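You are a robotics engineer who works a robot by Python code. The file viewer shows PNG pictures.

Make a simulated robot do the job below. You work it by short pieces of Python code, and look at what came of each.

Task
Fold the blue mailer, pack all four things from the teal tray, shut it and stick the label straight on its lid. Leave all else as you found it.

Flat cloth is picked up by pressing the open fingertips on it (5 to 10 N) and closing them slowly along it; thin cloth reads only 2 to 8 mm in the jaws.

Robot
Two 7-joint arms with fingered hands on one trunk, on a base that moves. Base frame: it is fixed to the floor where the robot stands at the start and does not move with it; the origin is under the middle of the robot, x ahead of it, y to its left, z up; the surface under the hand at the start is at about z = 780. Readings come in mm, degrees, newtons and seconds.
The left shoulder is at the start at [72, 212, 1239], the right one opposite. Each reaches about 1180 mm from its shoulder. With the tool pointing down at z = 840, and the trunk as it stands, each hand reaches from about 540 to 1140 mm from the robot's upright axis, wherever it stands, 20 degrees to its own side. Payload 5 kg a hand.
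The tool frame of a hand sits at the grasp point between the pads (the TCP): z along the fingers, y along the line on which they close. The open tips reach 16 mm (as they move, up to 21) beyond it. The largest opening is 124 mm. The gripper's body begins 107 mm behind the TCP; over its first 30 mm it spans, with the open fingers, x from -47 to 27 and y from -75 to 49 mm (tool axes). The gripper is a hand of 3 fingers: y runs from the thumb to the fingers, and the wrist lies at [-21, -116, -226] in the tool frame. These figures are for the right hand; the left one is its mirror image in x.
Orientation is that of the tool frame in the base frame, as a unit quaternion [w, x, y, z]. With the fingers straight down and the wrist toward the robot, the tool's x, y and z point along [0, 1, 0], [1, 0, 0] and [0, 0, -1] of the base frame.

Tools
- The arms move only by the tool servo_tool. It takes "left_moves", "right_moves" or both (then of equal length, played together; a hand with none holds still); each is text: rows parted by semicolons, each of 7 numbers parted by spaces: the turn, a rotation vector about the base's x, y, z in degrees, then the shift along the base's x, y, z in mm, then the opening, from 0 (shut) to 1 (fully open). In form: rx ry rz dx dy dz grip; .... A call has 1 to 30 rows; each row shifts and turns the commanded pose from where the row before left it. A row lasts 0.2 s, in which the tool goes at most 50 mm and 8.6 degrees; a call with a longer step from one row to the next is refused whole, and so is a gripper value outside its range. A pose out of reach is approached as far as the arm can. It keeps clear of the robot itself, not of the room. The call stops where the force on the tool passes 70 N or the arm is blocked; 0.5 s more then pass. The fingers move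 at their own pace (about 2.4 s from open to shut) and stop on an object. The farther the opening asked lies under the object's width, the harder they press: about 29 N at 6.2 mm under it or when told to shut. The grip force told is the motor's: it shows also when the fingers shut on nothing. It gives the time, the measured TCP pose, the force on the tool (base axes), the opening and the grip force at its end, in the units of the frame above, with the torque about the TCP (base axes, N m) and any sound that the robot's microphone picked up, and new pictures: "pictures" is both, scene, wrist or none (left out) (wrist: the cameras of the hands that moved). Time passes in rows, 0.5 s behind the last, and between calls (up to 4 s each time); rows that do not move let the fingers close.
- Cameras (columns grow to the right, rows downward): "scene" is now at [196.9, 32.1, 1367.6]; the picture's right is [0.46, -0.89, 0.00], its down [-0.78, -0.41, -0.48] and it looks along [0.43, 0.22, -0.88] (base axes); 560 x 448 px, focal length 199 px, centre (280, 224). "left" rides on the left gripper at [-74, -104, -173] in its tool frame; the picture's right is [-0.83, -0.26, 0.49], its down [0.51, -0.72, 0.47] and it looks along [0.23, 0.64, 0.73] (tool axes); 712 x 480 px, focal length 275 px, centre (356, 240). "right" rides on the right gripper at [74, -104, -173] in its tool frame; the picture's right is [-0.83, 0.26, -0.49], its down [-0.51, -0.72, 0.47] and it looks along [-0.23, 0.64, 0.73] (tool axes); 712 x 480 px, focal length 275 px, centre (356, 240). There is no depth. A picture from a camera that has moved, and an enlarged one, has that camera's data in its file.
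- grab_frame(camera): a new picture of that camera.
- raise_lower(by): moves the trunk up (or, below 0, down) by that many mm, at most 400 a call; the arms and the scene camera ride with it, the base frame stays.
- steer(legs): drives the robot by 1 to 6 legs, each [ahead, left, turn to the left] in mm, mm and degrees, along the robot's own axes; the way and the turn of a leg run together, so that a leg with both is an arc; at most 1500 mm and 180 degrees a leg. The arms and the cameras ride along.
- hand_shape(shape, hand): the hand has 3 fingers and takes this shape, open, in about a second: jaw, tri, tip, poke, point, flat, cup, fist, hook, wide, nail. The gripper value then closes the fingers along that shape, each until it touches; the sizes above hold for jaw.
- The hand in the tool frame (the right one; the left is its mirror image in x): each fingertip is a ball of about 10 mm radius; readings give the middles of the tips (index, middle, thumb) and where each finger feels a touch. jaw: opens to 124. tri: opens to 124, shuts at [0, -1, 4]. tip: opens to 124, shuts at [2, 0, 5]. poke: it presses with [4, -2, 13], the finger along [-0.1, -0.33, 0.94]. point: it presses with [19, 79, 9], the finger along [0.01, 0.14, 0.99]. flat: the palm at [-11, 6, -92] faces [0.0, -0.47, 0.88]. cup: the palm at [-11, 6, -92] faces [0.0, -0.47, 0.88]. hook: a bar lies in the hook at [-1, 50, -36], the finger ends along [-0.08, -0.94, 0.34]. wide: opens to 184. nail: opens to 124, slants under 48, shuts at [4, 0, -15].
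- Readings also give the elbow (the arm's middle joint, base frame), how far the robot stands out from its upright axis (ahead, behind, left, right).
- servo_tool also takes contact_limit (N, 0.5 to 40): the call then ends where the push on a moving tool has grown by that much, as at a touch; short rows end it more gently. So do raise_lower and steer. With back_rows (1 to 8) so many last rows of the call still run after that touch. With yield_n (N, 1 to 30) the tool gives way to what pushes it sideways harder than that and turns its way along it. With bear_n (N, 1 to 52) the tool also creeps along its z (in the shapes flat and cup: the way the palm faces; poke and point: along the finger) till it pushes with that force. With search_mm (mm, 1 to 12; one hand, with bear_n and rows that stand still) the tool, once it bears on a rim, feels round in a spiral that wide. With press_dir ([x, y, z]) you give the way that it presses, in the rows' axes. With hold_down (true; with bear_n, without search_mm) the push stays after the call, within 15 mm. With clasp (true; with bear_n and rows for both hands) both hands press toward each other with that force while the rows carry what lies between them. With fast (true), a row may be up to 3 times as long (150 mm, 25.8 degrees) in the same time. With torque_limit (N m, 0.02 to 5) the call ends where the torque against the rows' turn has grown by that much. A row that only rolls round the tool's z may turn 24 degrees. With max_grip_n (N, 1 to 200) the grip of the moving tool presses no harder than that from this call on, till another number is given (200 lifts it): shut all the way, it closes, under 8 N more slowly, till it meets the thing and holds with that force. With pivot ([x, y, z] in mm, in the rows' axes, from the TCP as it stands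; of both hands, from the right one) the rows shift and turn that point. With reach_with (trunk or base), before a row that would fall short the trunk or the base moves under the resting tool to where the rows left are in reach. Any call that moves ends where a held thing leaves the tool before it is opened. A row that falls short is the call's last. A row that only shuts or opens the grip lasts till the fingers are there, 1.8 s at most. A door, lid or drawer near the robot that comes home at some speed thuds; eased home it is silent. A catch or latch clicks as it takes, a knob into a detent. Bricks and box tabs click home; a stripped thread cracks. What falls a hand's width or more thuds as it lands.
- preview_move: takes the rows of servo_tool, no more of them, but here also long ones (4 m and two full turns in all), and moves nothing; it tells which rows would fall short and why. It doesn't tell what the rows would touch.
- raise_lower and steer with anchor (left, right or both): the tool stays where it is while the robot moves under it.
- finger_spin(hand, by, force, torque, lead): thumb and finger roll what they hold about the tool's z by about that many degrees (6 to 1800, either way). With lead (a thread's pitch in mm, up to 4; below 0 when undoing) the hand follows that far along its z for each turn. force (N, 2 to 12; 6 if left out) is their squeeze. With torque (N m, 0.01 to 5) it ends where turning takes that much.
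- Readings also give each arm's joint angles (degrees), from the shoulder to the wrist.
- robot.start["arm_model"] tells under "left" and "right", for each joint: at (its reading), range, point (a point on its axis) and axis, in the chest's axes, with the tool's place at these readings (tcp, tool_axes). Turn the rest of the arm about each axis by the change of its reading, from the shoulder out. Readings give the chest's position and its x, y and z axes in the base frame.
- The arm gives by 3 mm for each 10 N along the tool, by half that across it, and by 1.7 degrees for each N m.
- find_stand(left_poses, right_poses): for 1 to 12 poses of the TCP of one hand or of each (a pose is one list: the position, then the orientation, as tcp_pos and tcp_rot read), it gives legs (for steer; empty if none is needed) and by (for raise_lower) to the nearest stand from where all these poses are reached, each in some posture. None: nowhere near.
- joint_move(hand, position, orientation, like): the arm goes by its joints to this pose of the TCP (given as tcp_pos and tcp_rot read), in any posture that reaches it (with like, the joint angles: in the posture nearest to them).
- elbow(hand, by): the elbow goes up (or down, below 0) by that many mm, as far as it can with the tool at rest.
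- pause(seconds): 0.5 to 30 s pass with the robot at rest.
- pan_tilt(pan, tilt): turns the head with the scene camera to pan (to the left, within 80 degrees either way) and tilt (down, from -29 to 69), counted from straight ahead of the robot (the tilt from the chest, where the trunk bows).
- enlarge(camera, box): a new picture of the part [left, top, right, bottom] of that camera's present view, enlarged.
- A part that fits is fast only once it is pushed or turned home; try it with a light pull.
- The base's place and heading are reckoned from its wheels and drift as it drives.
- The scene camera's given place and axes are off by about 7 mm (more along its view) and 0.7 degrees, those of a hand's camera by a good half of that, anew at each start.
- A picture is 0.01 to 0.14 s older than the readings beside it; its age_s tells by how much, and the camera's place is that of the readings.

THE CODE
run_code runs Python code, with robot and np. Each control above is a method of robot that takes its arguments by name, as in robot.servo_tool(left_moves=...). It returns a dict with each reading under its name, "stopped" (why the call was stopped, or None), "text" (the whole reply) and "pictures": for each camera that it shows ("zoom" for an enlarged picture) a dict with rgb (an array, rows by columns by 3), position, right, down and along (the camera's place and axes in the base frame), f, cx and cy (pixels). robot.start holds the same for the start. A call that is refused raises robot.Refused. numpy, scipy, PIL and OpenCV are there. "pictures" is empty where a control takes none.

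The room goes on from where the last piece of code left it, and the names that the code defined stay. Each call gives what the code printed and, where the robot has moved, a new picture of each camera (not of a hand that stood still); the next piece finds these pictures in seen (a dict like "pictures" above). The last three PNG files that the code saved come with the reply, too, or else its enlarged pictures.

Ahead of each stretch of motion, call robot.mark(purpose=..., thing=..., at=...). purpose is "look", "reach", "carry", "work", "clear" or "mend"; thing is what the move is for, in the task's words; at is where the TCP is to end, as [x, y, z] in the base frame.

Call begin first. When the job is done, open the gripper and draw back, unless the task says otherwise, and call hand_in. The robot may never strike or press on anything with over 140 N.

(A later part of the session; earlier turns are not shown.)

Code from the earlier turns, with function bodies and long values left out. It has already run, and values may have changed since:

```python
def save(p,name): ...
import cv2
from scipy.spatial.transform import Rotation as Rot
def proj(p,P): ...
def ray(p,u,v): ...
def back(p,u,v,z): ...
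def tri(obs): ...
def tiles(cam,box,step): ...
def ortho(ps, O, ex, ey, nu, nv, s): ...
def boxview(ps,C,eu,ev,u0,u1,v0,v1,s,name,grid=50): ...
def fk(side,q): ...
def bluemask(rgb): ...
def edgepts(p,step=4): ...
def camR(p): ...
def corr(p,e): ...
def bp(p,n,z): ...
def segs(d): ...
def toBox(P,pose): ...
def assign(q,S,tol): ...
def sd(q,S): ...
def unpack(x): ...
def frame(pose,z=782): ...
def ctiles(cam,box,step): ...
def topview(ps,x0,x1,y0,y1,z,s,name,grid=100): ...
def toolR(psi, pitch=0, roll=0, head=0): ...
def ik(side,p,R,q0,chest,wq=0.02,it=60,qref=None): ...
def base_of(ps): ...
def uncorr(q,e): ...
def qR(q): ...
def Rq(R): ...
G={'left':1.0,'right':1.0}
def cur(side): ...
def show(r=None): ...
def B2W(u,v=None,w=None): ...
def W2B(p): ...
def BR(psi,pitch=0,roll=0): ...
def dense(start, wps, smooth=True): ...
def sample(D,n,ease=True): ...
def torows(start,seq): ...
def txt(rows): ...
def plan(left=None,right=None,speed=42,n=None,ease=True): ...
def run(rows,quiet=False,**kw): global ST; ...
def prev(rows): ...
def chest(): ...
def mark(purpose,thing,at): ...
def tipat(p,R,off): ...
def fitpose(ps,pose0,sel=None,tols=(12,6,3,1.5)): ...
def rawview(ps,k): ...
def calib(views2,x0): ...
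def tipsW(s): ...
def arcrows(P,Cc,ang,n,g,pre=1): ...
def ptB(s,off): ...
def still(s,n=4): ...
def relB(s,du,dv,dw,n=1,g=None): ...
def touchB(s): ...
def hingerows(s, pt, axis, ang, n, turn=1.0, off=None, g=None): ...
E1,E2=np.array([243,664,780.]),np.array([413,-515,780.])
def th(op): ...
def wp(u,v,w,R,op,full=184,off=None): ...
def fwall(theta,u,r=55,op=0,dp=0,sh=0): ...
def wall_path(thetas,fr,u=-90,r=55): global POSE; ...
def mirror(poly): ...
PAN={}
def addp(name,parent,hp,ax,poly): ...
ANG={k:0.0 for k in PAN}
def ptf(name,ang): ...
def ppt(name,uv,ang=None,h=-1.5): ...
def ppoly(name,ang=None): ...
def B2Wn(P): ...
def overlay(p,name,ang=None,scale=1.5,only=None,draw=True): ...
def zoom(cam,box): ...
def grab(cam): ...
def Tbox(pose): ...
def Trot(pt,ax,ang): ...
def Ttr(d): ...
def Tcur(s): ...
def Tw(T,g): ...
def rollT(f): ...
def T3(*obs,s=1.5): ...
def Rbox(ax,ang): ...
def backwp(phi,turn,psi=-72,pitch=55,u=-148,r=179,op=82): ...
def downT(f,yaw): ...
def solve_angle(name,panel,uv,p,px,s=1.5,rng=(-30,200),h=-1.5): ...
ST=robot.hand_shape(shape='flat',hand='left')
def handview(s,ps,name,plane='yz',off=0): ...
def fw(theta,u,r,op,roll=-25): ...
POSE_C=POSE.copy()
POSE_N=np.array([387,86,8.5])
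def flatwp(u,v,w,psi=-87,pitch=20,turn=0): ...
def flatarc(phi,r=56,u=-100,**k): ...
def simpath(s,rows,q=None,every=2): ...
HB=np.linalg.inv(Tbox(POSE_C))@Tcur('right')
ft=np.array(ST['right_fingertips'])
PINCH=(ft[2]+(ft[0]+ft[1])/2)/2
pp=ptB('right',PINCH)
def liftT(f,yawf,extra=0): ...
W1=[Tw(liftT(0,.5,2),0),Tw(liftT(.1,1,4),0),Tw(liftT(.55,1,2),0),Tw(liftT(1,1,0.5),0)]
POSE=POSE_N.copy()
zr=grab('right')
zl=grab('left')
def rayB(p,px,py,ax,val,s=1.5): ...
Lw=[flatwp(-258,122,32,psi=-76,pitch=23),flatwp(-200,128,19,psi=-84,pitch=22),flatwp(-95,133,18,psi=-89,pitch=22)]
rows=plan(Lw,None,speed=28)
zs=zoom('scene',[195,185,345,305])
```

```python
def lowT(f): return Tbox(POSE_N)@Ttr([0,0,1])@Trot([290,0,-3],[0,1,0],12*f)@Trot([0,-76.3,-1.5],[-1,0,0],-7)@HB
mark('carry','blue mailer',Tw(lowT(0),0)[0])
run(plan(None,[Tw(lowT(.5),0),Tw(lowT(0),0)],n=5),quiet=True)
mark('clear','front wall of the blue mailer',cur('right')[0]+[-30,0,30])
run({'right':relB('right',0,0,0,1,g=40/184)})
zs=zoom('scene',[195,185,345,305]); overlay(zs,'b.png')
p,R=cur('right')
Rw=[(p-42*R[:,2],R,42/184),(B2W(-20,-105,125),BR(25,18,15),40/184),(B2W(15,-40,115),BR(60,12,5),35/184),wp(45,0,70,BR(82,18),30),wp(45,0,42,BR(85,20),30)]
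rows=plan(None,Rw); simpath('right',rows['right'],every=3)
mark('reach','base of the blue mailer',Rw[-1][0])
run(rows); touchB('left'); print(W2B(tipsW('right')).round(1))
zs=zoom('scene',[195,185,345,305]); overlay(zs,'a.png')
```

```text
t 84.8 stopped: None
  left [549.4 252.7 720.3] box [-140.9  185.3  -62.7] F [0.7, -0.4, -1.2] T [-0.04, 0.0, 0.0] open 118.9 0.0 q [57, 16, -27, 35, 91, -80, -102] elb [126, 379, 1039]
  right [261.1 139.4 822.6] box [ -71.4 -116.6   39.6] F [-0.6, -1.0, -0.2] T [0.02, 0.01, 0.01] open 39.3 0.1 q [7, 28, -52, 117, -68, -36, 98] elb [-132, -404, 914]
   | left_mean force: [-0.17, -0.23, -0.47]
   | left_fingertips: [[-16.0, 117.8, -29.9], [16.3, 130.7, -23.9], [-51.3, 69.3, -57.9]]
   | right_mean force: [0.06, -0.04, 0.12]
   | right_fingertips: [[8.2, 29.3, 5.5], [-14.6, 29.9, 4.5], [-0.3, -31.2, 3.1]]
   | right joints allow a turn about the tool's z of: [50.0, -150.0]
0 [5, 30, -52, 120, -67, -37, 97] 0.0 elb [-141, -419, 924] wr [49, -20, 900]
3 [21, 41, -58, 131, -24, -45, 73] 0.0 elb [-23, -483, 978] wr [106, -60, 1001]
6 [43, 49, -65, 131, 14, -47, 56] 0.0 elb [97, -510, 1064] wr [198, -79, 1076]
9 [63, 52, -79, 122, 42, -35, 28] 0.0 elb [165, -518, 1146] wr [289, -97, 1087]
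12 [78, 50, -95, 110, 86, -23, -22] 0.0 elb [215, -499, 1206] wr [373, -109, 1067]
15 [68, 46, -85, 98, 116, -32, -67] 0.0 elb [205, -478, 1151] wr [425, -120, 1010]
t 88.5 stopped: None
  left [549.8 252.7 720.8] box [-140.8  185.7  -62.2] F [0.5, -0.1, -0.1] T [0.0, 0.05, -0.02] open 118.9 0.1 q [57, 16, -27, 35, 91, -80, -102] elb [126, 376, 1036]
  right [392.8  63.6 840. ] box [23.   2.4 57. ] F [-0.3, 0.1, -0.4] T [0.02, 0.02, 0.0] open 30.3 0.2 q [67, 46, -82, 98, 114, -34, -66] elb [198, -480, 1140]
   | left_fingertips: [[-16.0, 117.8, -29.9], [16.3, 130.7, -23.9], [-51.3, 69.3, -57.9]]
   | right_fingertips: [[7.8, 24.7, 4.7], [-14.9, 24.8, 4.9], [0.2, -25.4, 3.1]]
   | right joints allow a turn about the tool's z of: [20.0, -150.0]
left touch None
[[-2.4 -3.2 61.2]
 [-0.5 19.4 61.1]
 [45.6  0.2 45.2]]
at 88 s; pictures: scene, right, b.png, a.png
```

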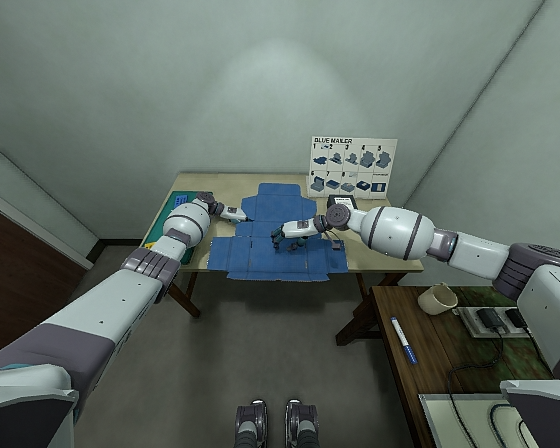

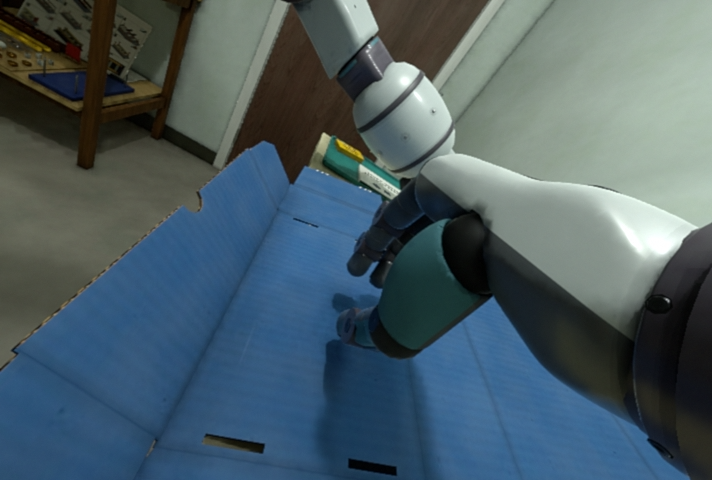

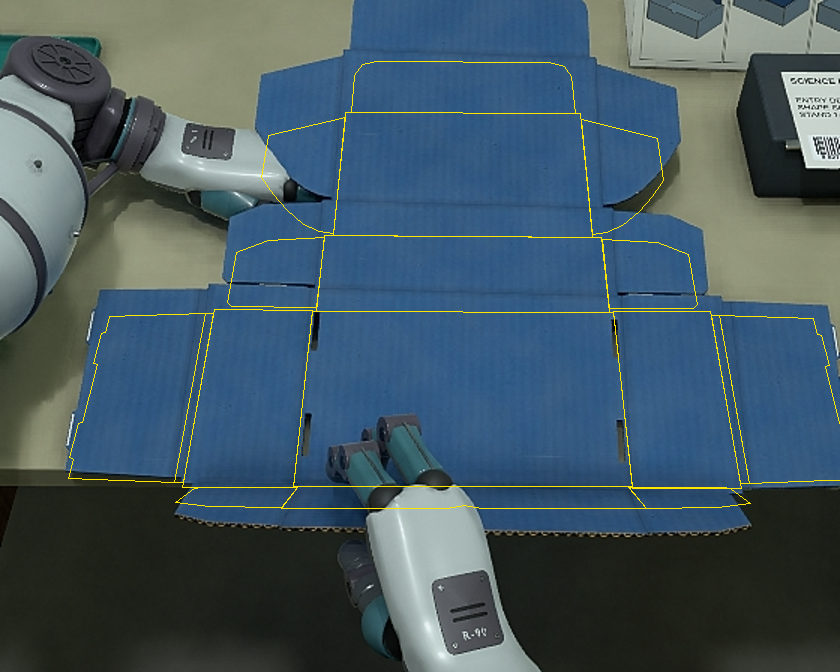

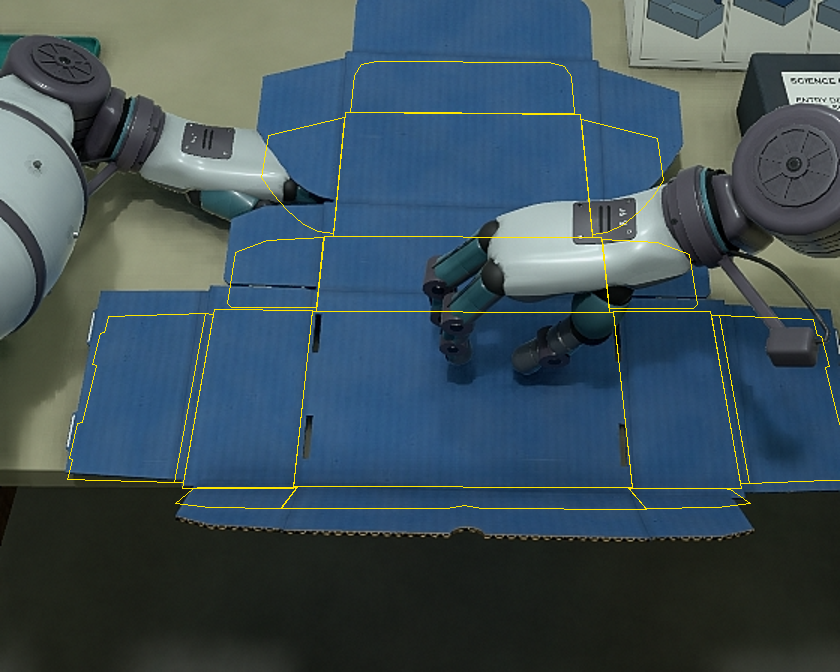

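```python
mark('work','base of the blue mailer',cur('right')[0]+[0,0,-32])
run({'right':relB('right',0,0,-28,3)},quiet=True)
run(still('right',6),bear_n=12,hold_down=True,press_dir=[0,0,-1]); touchB('left'); touchB('right')
TB=ctiles('scene',[195,225,350,290],70)
POSE=fitpose(TB,POSE,sel=lambda s:s[:,1].min()>-80 and s[:,1].max()<80,tols=(12,6,3,1.5))
ANG['B']=28
zs=zoom('scene',[195,165,355,293]); overlay(zs,'a.png'); zl=grab('left'); overlay(zl,'b.png'); zr=grab('right'); overlay(zr,'c.png')
print(W2B(tipsW('left')).round(1),W2B(tipsW('right')).round(1))
```

```text
t 91.2 stopped: None
  left [548.5 251.6 718.7] box [-139.9  184.2  -64.3] F [0.3, 0.5, -4.3] T [-0.01, -0.07, -0.04] open 0.2 0.1 q [57, 16, -27, 35, 91, -80, -102] elb [126, 376, 1036]
  right [395.3  62.6 814. ] box [24.4  4.8 31. ] F [1.2, 0.1, 10.8] T [-0.23, 0.0, 0.04] open 31.5 0.1 q [65, 45, -82, 95, 115, -33, -68] elb [199, -474, 1128]
   | left_mean force: [-0.09, 0.48, -3.37]
   | left_fingertips: [[-15.8, 119.0, -29.7], [16.3, 130.7, -23.9], [-51.3, 69.3, -57.9]]
   | left_touch: [[-18.3, 52.2, -99.0], -, -]
   | right_mean force: [0.96, -0.98, 10.84]
   | right_still pressing with: 12
   | right_fingertips: [[7.8, 24.7, 4.7], [-14.9, 24.8, 4.9], [0.0, -25.4, 2.7]]
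   | right_touch: [-, -, [5.7, -28.7, 15.9]]
   | right joints allow a turn about the tool's z of: [20.0, -150.0]
left touch [[-18.3, 52.2, -99.0], None, None]
   -> [-128.2  165.9   47. ]
right touch [None, None, [5.7, -28.7, 15.9]]
   -> [45.3 -2.9  6.3]
pose [383.56  85.72   7.54] 112 0.54
[[-43.1 172.9   7.8]
 [-31.2 205.5   6.9]
 [-98.4 135.4  15.2]] [[-0.9  2.7 35. ]
 [ 0.7 25.3 34.8]
 [47.4  6.9 19.8]]
at 92 s; pictures: scene, right, a.png, b.png, c.png
```

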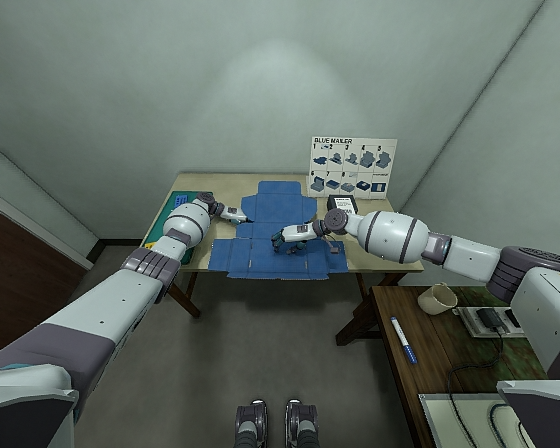

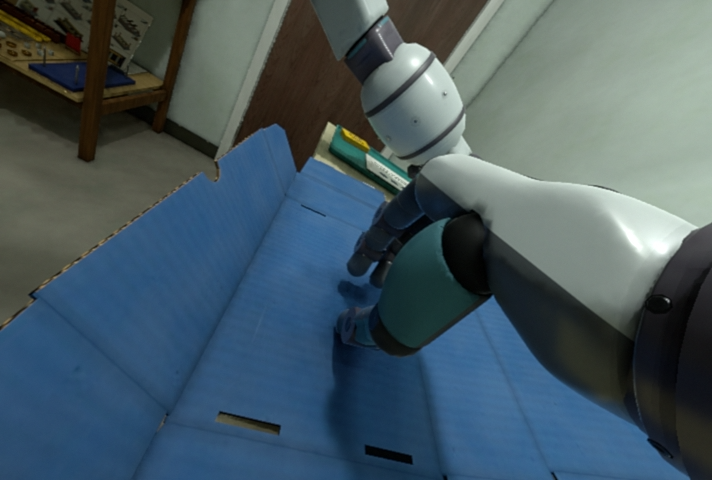

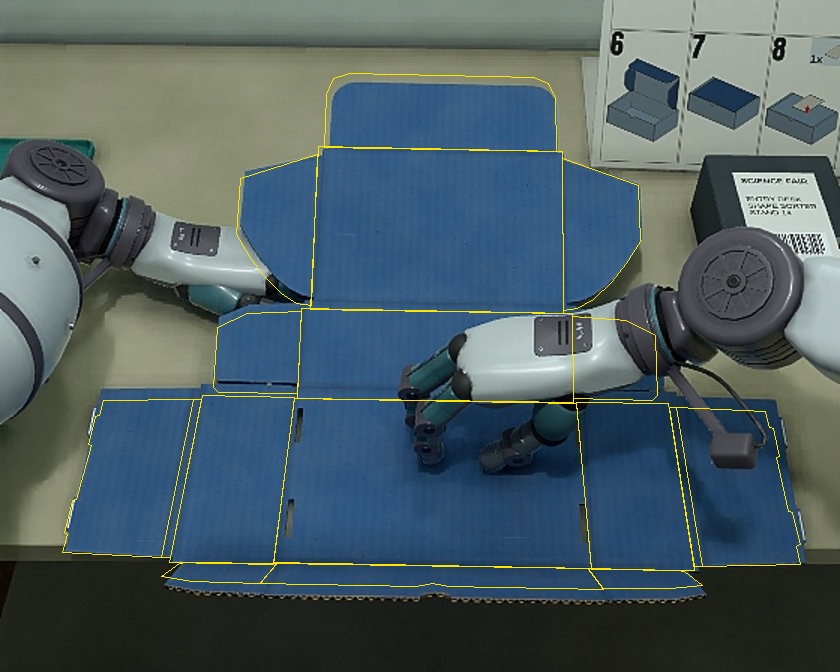

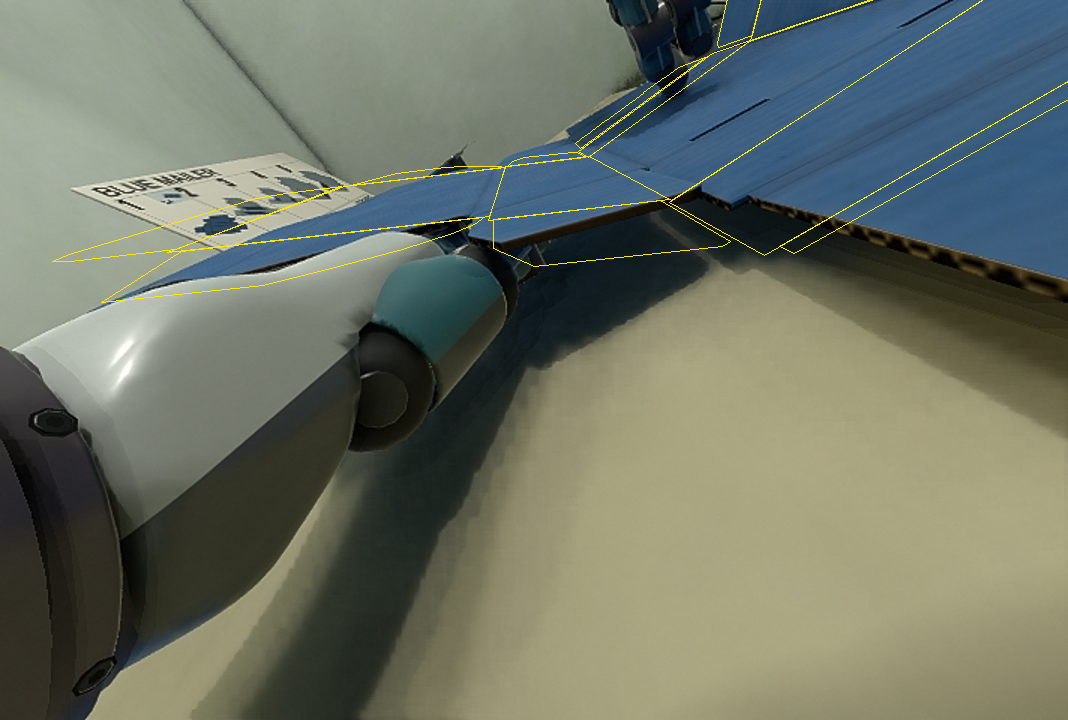

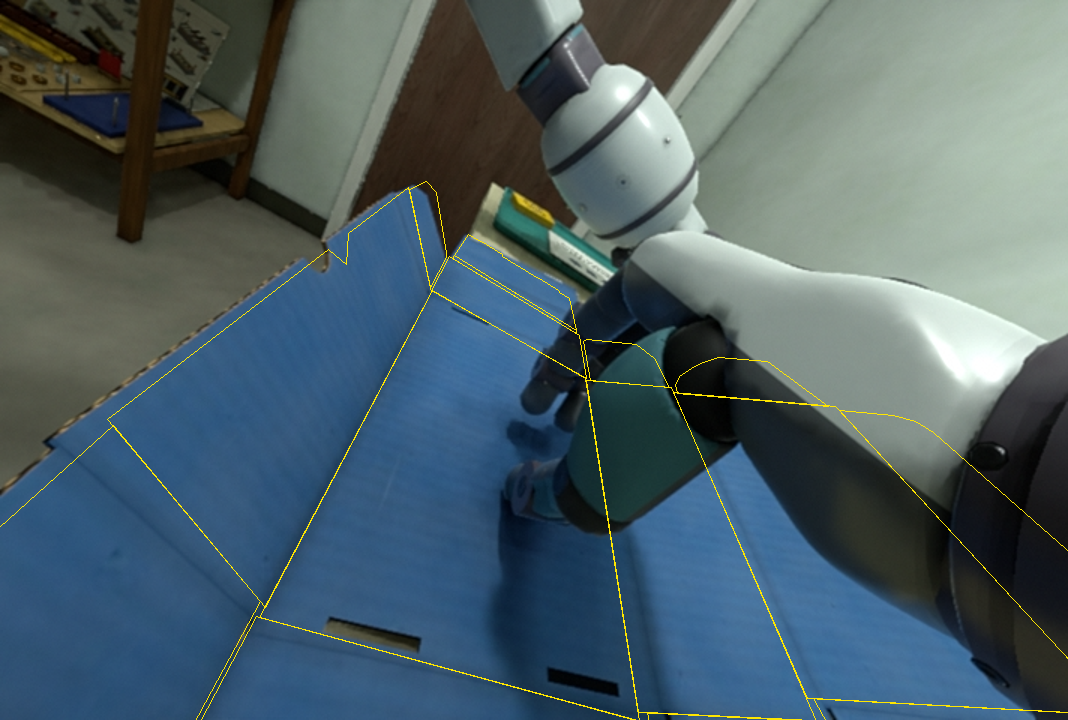

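```python
run(still('right',7),bear_n=20,hold_down=True,press_dir=[0,0,-1]); touchB('left'); touchB('right')
TB=ctiles('scene',[195,225,350,290],70)
POSE=fitpose(TB,POSE,sel=lambda s:s[:,1].min()>-80 and s[:,1].max()<80,tols=(12,6,3,1.5))
zs=zoom('scene',[195,165,355,293]); overlay(zs,'a.png'); zl=grab('left'); overlay(zl,'b.png'); zr=grab('right'); overlay(zr,'c.png')
print(W2B(tipsW('left')).round(1),W2B(tipsW('right')).round(1))
```

```text
t 93.5 stopped: None
  left [548.5 251.8 718.3] box [-143.   185.3  -64.7] F [-0.2, -0.2, -5.6] T [0.02, -0.21, -0.03] open 118.9 0.1 q [57, 16, -27, 35, 91, -79, -102] elb [125, 376, 1032]
  right [394.7  61.4 808.1] box [25.6  7.8 25.1] F [3.3, -0.1, 17.0] T [-0.35, -0.01, 0.04] open 31.0 0.1 q [65, 45, -82, 95, 115, -33, -69] elb [196, -470, 1127]
   | left_mean force: [0.0, 0.29, -4.62]
   | left_fingertips: [[-16.3, 119.1, -31.2], [16.3, 130.7, -23.9], [-50.6, 69.1, -57.4]]
   | left_touch: [[-21.1, 66.6, -90.3], -, [-44.3, 44.3, -83.1]]
   | right_mean force: [1.99, 0.75, 15.32]
   | right_still pressing with: 20
   | right_fingertips: [[7.8, 24.7, 4.7], [-14.9, 24.8, 4.9], [0.0, -25.4, 2.7]]
   | right_touch: [-, -, [4.8, -29.3, 15.5]]
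   | right joints allow a turn about the tool's z of: [20.0, -150.0]
left touch [[-21.1, 66.6, -90.3], None, [-44.3, 44.3, -83.1]]
   -> [-114.2  164.5   43.8]
   -> [-131.3  140.8   28.6]
right touch [None, None, [4.8, -29.3, 15.5]]
   -> [47.5  1.5  0.6]
pose [385.1   83.56   7.41] 176 0.55
[[ -46.3  170.6    8.6]
 [ -34.1  203.7    6.3]
 [-101.2  134.2   14. ]] [[-2.1  0.6 29. ]
 [-0.7 23.3 29. ]
 [46.1  5.1 14. ]]
at 94 s; pictures: scene, right, a.png, b.png, c.png
```

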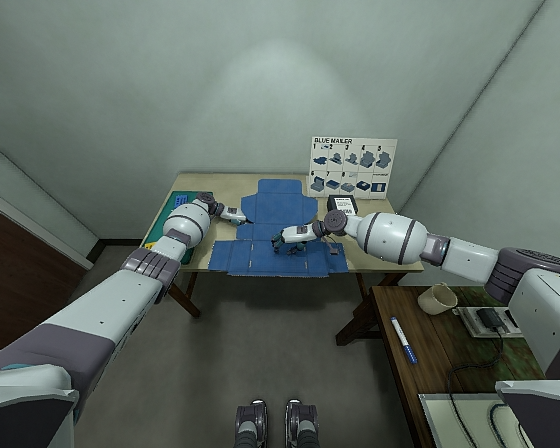

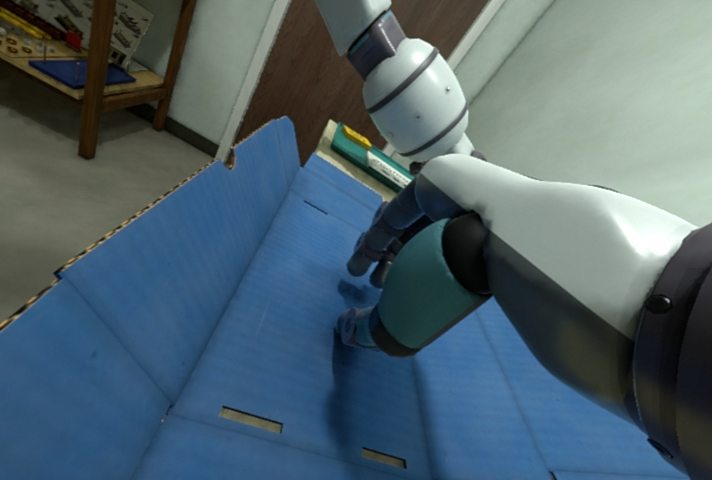

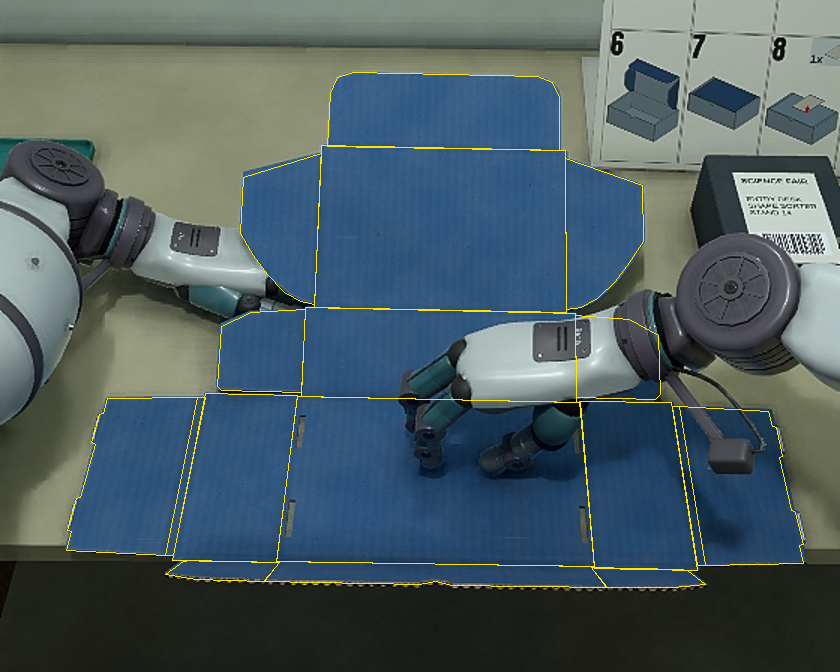

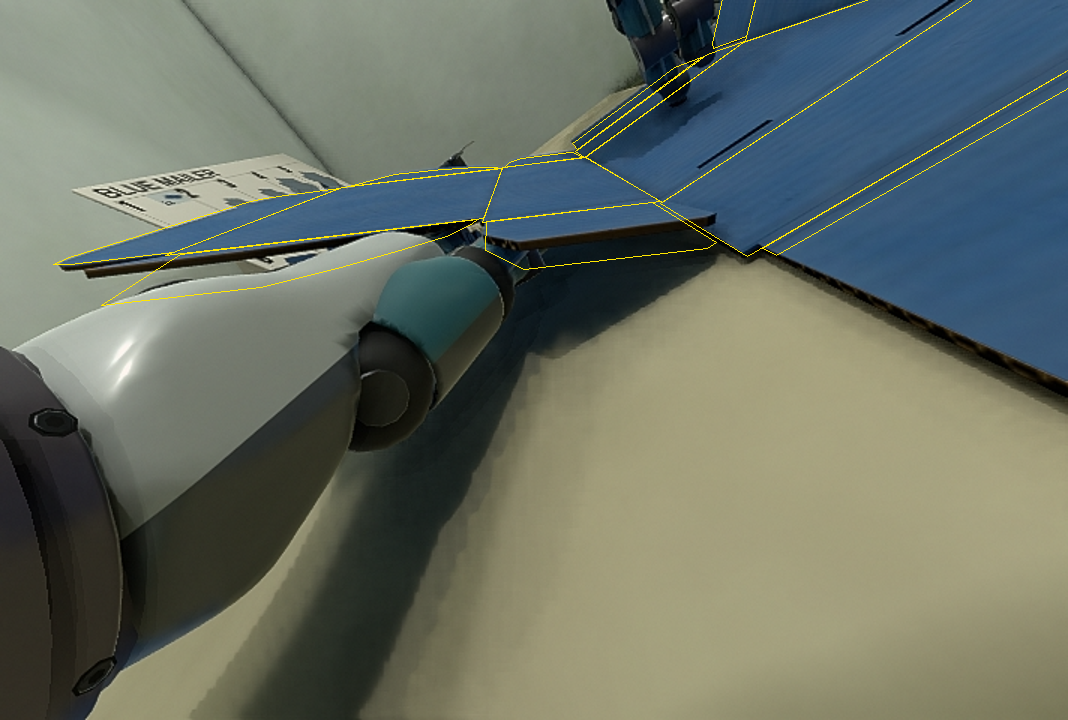

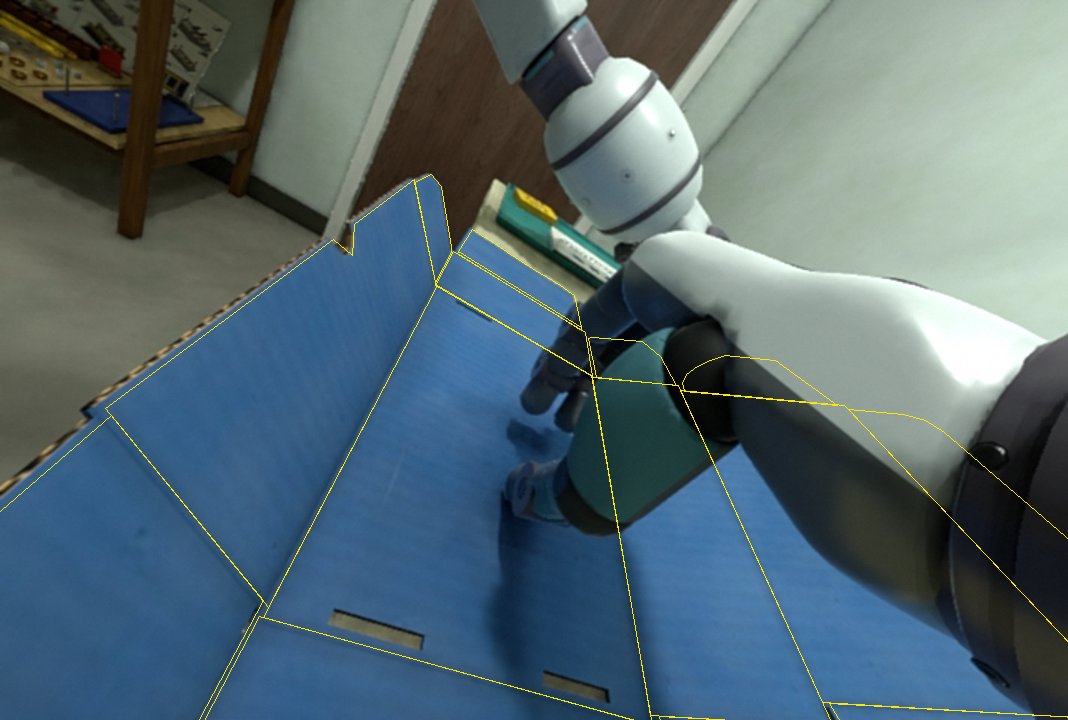

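```python
def flatarc(phi,r=58,u=-88,**k):
    f=np.radians(phi); return flatwp(u,76.3+r*np.cos(f)+12*np.sin(f),-1.5+r*np.sin(f)-12*np.cos(f),**k)
Lw=[flatarc(40,u=-96,psi=-89,pitch=24),flatarc(52,u=-92,psi=-90,pitch=25),flatarc(64,psi=-90,pitch=25),flatarc(76,psi=-90,pitch=24),flatarc(88,psi=-90,pitch=22)]
mark('work','back wall of the blue mailer',Lw[-1][0])
rows=plan(Lw,None,n=7); rows['left']=np.r_[rows['left'],still('left',3)['left']]
run(rows); touchB('left')
ANG['B']=88
zs=zoom('scene',[195,150,375,294]); overlay(zs,'a.png'); zl=grab('left'); overlay(zl,'b.png'); zr=grab('right'); overlay(zr,'c.png')
print(W2B(tipsW('left')).round(1),W2B(tipsW('right')).round(1))
```

```text
t 96.1 stopped: None
  left [510.4 229.9 763.7] box [-128.9  143.1  -19.3] F [4.5, -0.4, 0.1] T [0.06, 0.33, 0.27] open 0.0 0.0 q [49, 20, -26, 56, 90, -81, -90] elb [71, 407, 1003]
  right [392.4  63.2 808.8] box [21.1  4.6 25.8] F [-3.1, 0.7, 21.0] T [-0.44, 0.18, -0.08] open 31.0 0.0 q [64, 45, -82, 94, 116, -34, -69] elb [194, -468, 1124]
   | left_mean force: [3.81, -0.33, -1.25]
   | left_fingertips: [[-17.1, 119.0, -30.5], [16.3, 130.7, -23.9], [-51.6, 69.4, -57.8]]
   | left_touch: [-, -, [-64.8, 76.3, -60.2]]
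   | right_mean force: [-2.91, 0.24, 19.7]
   | right_still pressing with: 20
   | right_fingertips: [[7.8, 24.7, 4.7], [-14.9, 24.8, 4.9], [1.4, -24.2, 3.7]]
   | right_touch: [-, -, [6.1, -28.4, 16.5]]
   | left joints allow a turn about the tool's z of: [90.0, -280.0]
left touch [None, None, [-64.8, 76.3, -60.2]]
   -> [-80.3  79.3  65.6]
[[-29.9 127.2  53.6]
 [-16.7 160.6  51.6]
 [-85.9  92.4  60.6]] [[-4.1 -1.6 29.9]
 [-2.9 21.1 29.6]
 [42.5  1.8 14.1]]
at 96 s; pictures: scene, left, a.png, b.png, c.png
```

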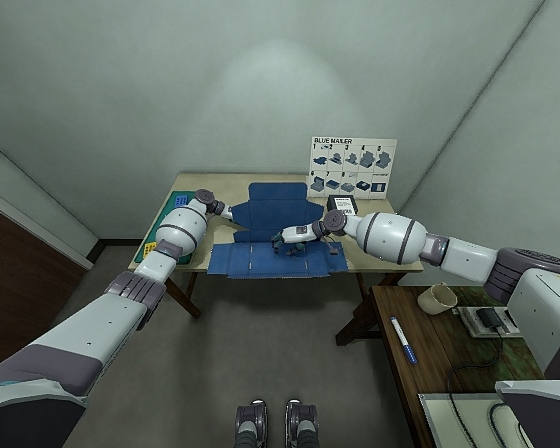

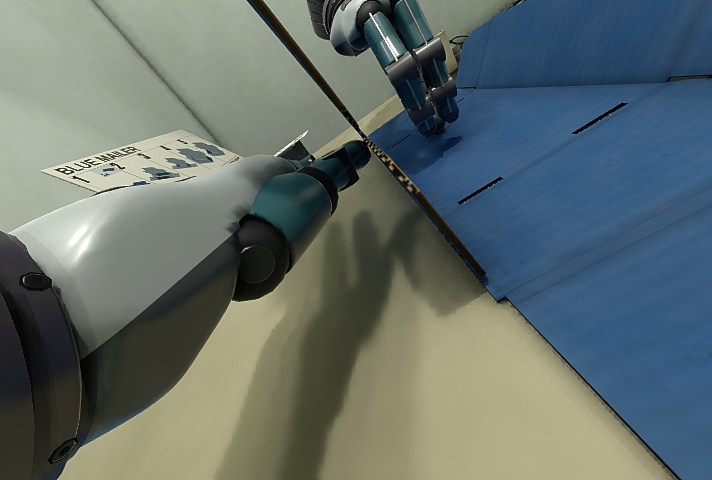

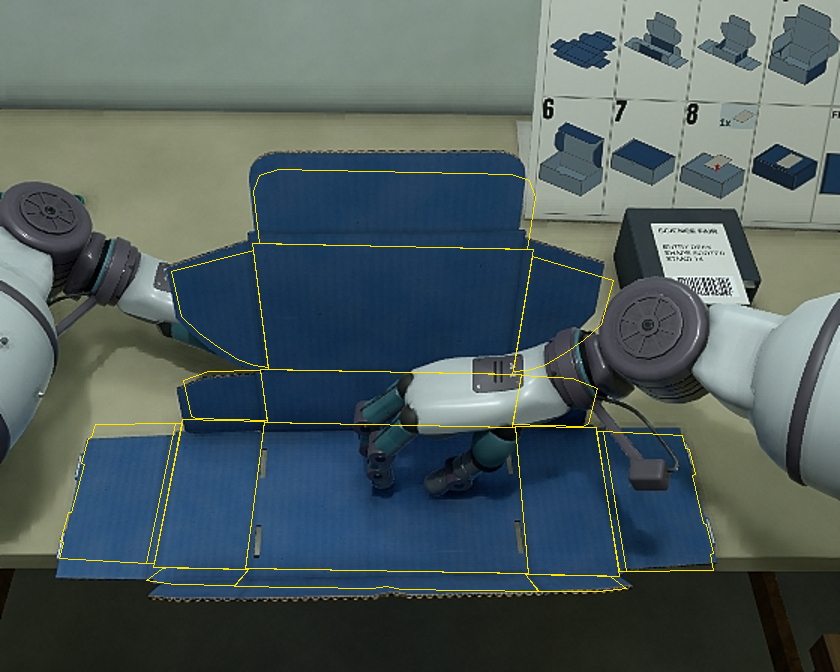

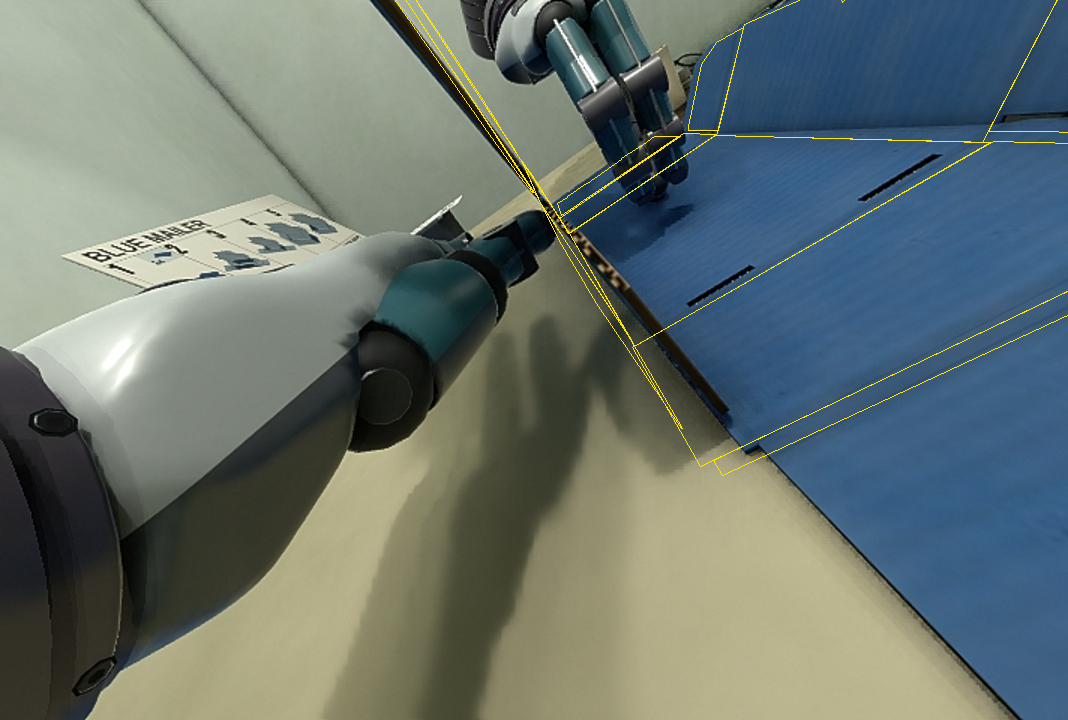

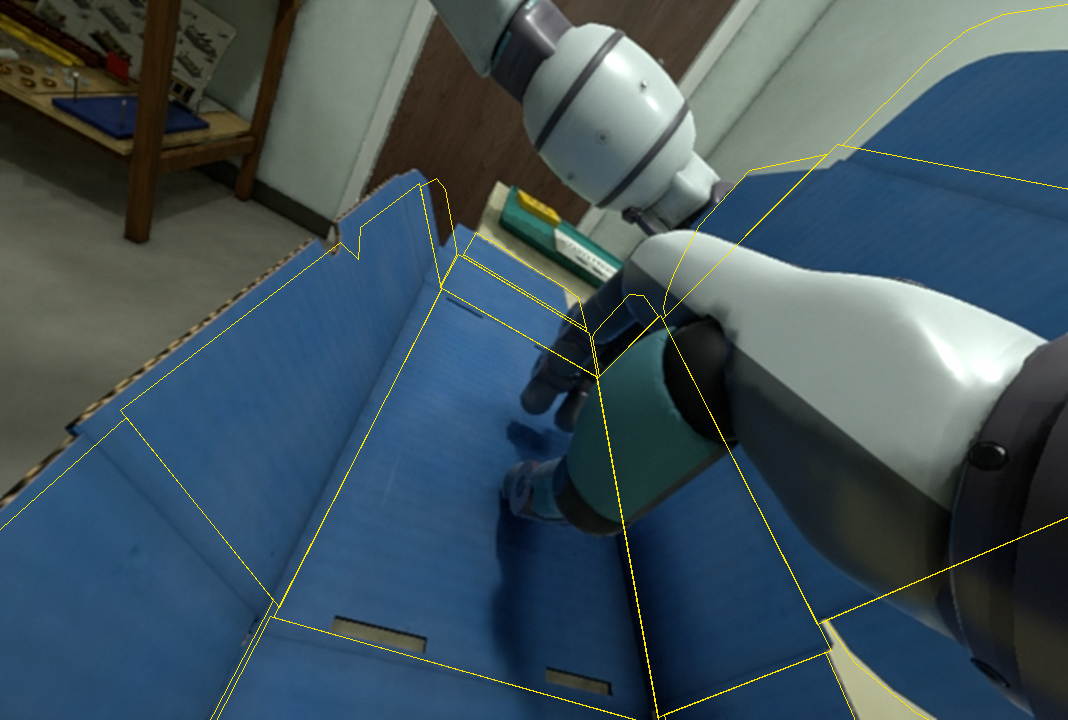

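```python
TB=ctiles('scene',[195,235,350,290],70)
POSE=fitpose(TB,[378,84,8.7],sel=lambda s:s[:,1].min()>-80 and s[:,1].max()<80,tols=(12,6,3,1.5))
def hand_sph(s,op):
    y=op/2+10
    k=np.interp(op,[0,30,82,124,184],[0,1,2,3,4])
    def I(*v): return np.interp(k,range(5),v)
    S=[('Ttip',0,-y-.5,I(4,4,4,2,-18),9.5),('Tip',0,I(-31,-43,-59,-73,-94),I(-7,-10,-16,-20,-38),12),('Tmcp',0,I(-48,-53,-56,-62,-72),I(-52,-58,-60,-64,-76),15),('Tbase',0,-45,-90,23)]
    for n,x,e in (('I',9,0),('M',-16,4)):
        S+=[(n+'tip',x,y,I(5,5,5,4,-18),9),(n+'dip',x,I(28,42,63,79,97)+e*.5,I(-3,-6,-8,-11,-34),11),(n+'pip',x,I(42,52,66,76,81)+e,I(-36,-40,-42,-46,-60),12),(n+'mcp',x*1.2,42,-96,12)]
    S+=[('palm',-5,8,-108,28),('palm2',-10,-45,-140,29),('cuff',-21,-70,-166,36),('wrist',-21,-116,-226,48),('brk',45,-85,-168,10),('cam',74,-104,-173,22)]
    m=1 if s=='right' else -1
    return [(n,np.array([m*x,y,z],float),r) for n,x,y,z,r in S]
def polydist(P,poly):
    n=np.cross(poly[1]-poly[0],poly[2]-poly[0]); n/=np.linalg.norm(n); d=(P-poly[0])@n; Q=P-d*n
    e1=(poly[1]-poly[0]); e1/=np.linalg.norm(e1); e2=np.cross(n,e1)
    c=np.stack([(poly-poly[0])@e1,(poly-poly[0])@e2],1).astype(np.float32)
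    t=cv2.pointPolygonTest(c,(float((Q-poly[0])@e1),float((Q-poly[0])@e2)),True)
    return np.hypot(d,min(t,0))
def clear(s,w,ang,full=184,thr=12,skip=()):
    p,R,g=w; out=[]
    for n,o,r in hand_sph(s,g*full):
        P=W2B(p+R@o)
        for k in PAN:
            if k in skip: continue
            d=polydist(P,ppoly(k,ang))-r-1.5
            if d<thr: out.append((round(float(d)),n,k))
    return sorted(out)
print(W2B(E1),W2B(E2)); a,b=W2B(E1),W2B(E2); print('edge v',np.interp([-200,0,200],[a[0],b[0]],[a[1],b[1]]))
print(W2B(tipsW('right')).round(1))
for v,roll,pit in [(-25,25,30),(-25,35,30),(-25,35,40),(-28,40,35)]:
    w=wp(55,v,13,Rbox((1,0,0),roll)@BR(85,pit),30)
    for b in (130,138,145):
        A=dict(ANG,B=b,F=51); print(v,roll,pit,b,clear('right',w,A,thr=6,skip=('base',)))
```

```text
pose [379.1   83.06   9.96] 179 0.49
[-595.72637387  -33.53781072   -3.        ] [594.90621199 -70.07608505  -3.        ]
edge v [-45.68190872 -51.8195325  -57.95715627]
[[-3.7  4.6 29.9]
 [-1.4 27.2 29.6]
 [43.1  5.9 14.1]]
-25 25 30 130 [(-11, 'cuff', 'fR'), (4, 'Mmcp', 'lid'), (6, 'palm2', 'fR')]
-25 25 30 138 [(-35, 'cuff', 'fR'), (-21, 'palm2', 'fR'), (-19, 'palm', 'lid'), (-6, 'Mpip', 'lid'), (-5, 'Mmcp', 'lid'), (-1, 'palm', 'fR'), (6, 'Imcp', 'lid'), (6, 'palm2', 'lid')]
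-25 25 30 145 [(-17, 'palm2', 'fR'), (-16, 'palm', 'lid'), (-12, 'cuff', 'fR'), (-9, 'Tbase', 'fR'), (-8, 'Imcp', 'lid'), (-7, 'Tbase', 'lid'), (-6, 'Mdip', 'lid'), (-3, 'Mpip', 'lid'), (-1, 'Ipip', 'lid'), (1, 'palm', 'fR')]
-25 35 30 130 []
-25 35 30 138 [(-16, 'cuff', 'fR'), (-3, 'Mmcp', 'lid'), (-2, 'palm2', 'fR'), (-1, 'palm', 'lid')]
-25 35 30 145 [(-26, 'cuff', 'fR'), (-26, 'palm2', 'fR'), (-25, 'palm', 'lid'), (-13, 'Mpip', 'lid'), (-2, 'palm', 'fR'), (-1, 'Mdip', 'lid'), (0, 'Mmcp', 'lid'), (0, 'palm', 'tuck'), (1, 'Imcp', 'lid'), (2, 'Tbase', 'fR'), (4, 'Tbase', 'lid'), (5, 'palm2', 'lid')]
-25 35 40 130 []
-25 35 40 138 [(-3, 'cuff', 'fR'), (-1, 'Mmcp', 'lid'), (2, 'palm', 'lid'), (3, 'palm', 'fR'), (4, 'palm2', 'fR'), (6, 'Mpip', 'lid')]
-25 35 40 145 [(-21, 'palm', 'lid'), (-18, 'palm', 'fR'), (-18, 'palm2', 'fR'), (-15, 'cuff', 'fR'), (-12, 'Mpip', 'lid'), (-3, 'Mdip', 'lid'), (-2, 'Mmcp', 'lid'), (3, 'Imcp', 'lid')]
-28 40 35 130 []
-28 40 35 138 [(-1, 'cuff', 'fR')]
-28 40 35 145 [(-20, 'cuff', 'fR'), (-12, 'Mmcp', 'lid'), (-12, 'palm', 'lid'), (-12, 'palm2', 'fR'), (-6, 'Mpip', 'lid'), (-5, 'palm', 'fR'), (2, 'palm', 'tuck'), (3, 'Mdip', 'lid')]
at 96 s; pictures: 437_zoom.png, 438_zoom.png, 439_zoom.png
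```

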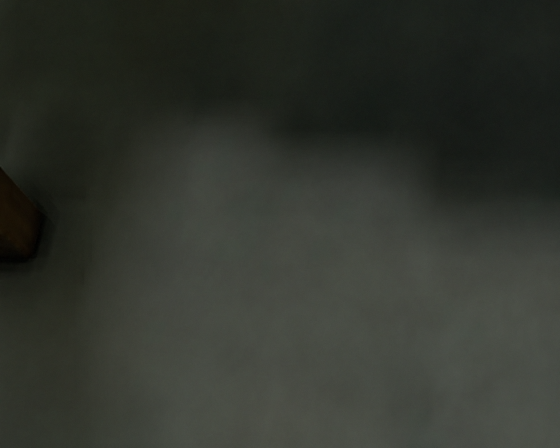

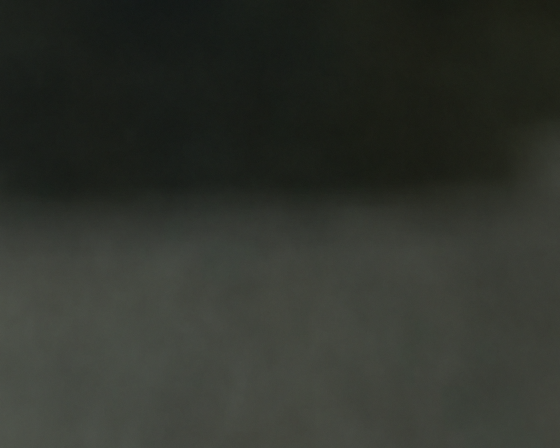

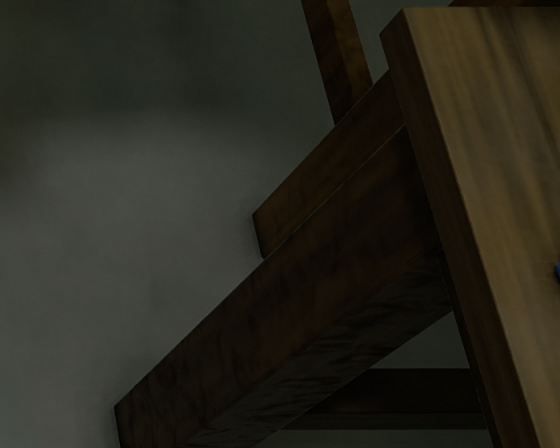

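```python
T0_=W2B(tipsW('right')[2]); res_=[]
for roll in (30,40,48,55):
  for pit in (20,30,40):
    for psi in (55,70,85):
        w=wp(T0_[0],T0_[1],14,Rbox((1,0,0),roll)@BR(psi,pit),30)
        c0=clear('right',w,dict(ANG,B=85,F=51),thr=8,skip=('base',))
        low=min(W2B(w[0]+w[1]@o)[2]-r for n,o,r in hand_sph('right',30) if n!='Ttip')
        if c0 or low<3: continue
        b=115
        while b<160 and not clear('right',w,dict(ANG,B=b+2,F=51),thr=0,skip=('base','F','eFR','oR','iR','sR','oL','iL','sL','eFL')): b+=2
        q,err,pts=ik('right',w[0],w[1],ST['right_joint angles'],chest())
        res_.append((b,roll,pit,psi,round(low),q.round().astype(int).tolist(),round(err,1),pts[3].round().astype(int).tolist()))
for r_ in sorted(res_,reverse=True)[:12]: print(r_)
```

```text
(127, 40, 20, 70, 3, [54, 51, -86, 107, 93, 11, -81], np.float64(0.0), [128, -517, 1101])
(121, 30, 20, 85, 8, [58, 50, -83, 105, 103, -12, -86], np.float64(0.0), [152, -508, 1117])
(121, 30, 20, 70, 5, [72, 50, -105, 108, 106, 14, -77], np.float64(0.0), [192, -503, 1168])
at 96 s; pictures: none, as the robot has not moved
```

```python
print(W2B(tipsW('left')[2]))
p,R=cur('right'); tp=np.array(ST['right_fingertips'][2]); P_=p+R@tp
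R2=Rbox((1,0,0),36)@BR(78,24)
seq=[]
rv=Rot.from_matrix(R2@R.T).as_rotvec()
for t in np.arange(1,8)/7:
    S=Rot.from_rotvec(rv*t).as_matrix()@R; seq.append((P_-S@tp,S,G['right']))
rr=torows((p,R),seq); rr=np.r_[rr,still('right',2)['right']]
simpath('right',rr); prev({'right':rr})
mark('work','back wall of the blue mailer',seq[-1][0])
run(plan([flatarc(86,r=60,u=-35,psi=-90,pitch=22)],None,n=4),quiet=True)
run({'right':rr},bear_n=16,hold_down=True,press_dir=[0,0,-1]); touchB('right'); touchB('left')
TB=ctiles('scene',[195,235,350,290],70)
POSE=fitpose(TB,POSE,sel=lambda s:s[:,1].min()>-80 and s[:,1].max()<80,tols=(12,6,3,1.5))
print(W2B(tipsW('right')).round(1),W2B(tipsW('left')).round(1))
zs=zoom('scene',[195,150,375,294]); overlay(zs,'a.png')
```

```text
[-81.13346681 102.13460592  60.64348716]
0 [63, 46, -81, 97, 114, -30, -72] 0.0 elb [184, -479, 1122] wr [409, -126, 978]
2 [59, 48, -79, 101, 112, -21, -80] 0.0 elb [160, -497, 1112] wr [374, -137, 968]
4 [51, 49, -73, 104, 112, -15, -92] 0.0 elb [127, -508, 1089] wr [341, -146, 951]
6 [39, 47, -61, 105, 115, -14, -110] 0.1 elb [74, -508, 1045] wr [312, -153, 928]
8 [39, 47, -61, 105, 115, -14, -110] 0.1 elb [74, -508, 1045] wr [312, -153, 928]
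9 rows: every row is in reach
right fingertips at the last pose, as now bent (base frame): [[376.0, 84.0, 804.0], [394.0, 83.0, 819.0], [393.0, 41.0, 787.0]]
t 99.8 stopped: None
  left [506.9 182.7 762. ] box [-76.  143.1 -21. ] F [3.8, 0.6, 1.3] T [-0.05, 0.34, 0.22] open 0.0 0.0 q [47, 19, -28, 61, 89, -76, -86] elb [60, 395, 987]
  right [385.6  59.  807.7] box [24.8  2.2 24.7] F [-0.1, -2.7, 14.1] T [-0.36, -0.22, -0.03] open 32.0 0.0 q [37, 47, -59, 105, 114, -15, -111] elb [66, -508, 1039]
   | left_mean force: [2.94, 1.05, 0.33]
   | left_fingertips: [[-17.1, 119.0, -30.5], [16.3, 130.7, -23.9], [-51.1, 68.7, -57.4]]
   | left_touch: [-, -, [-62.6, 79.8, -59.0]]
   | right_mean force: [-1.42, -2.03, 13.42]
   | right_still pressing with: 16
   | right_fingertips: [[7.8, 24.7, 4.7], [-14.9, 24.8, 4.9], [-4.2, -27.5, 2.8]]
   | right_touch: [-, -, [0.2, -31.2, 15.9]]
   | right joints allow a turn about the tool's z of: [130.0, -240.0]
right touch [None, None, [0.2, -31.2, 15.9]]
   -> [46.4 14.8  0.1]
left touch [None, None, [-62.6, 79.8, -59.0]]
   -> [-25.   80.8  64.3]
pose [379.2   82.58   9.99] 126 0.37
[[-1.2 -3.3 27.7]
 [ 3.3 14.6 40.9]
 [48.7  9.8 13.2]] [[ 21.8 126.   52.7]
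 [ 35.3 159.4  50.9]
 [-35.1  92.3  58.5]]
at 100 s; pictures: scene, right, left, a.png
```

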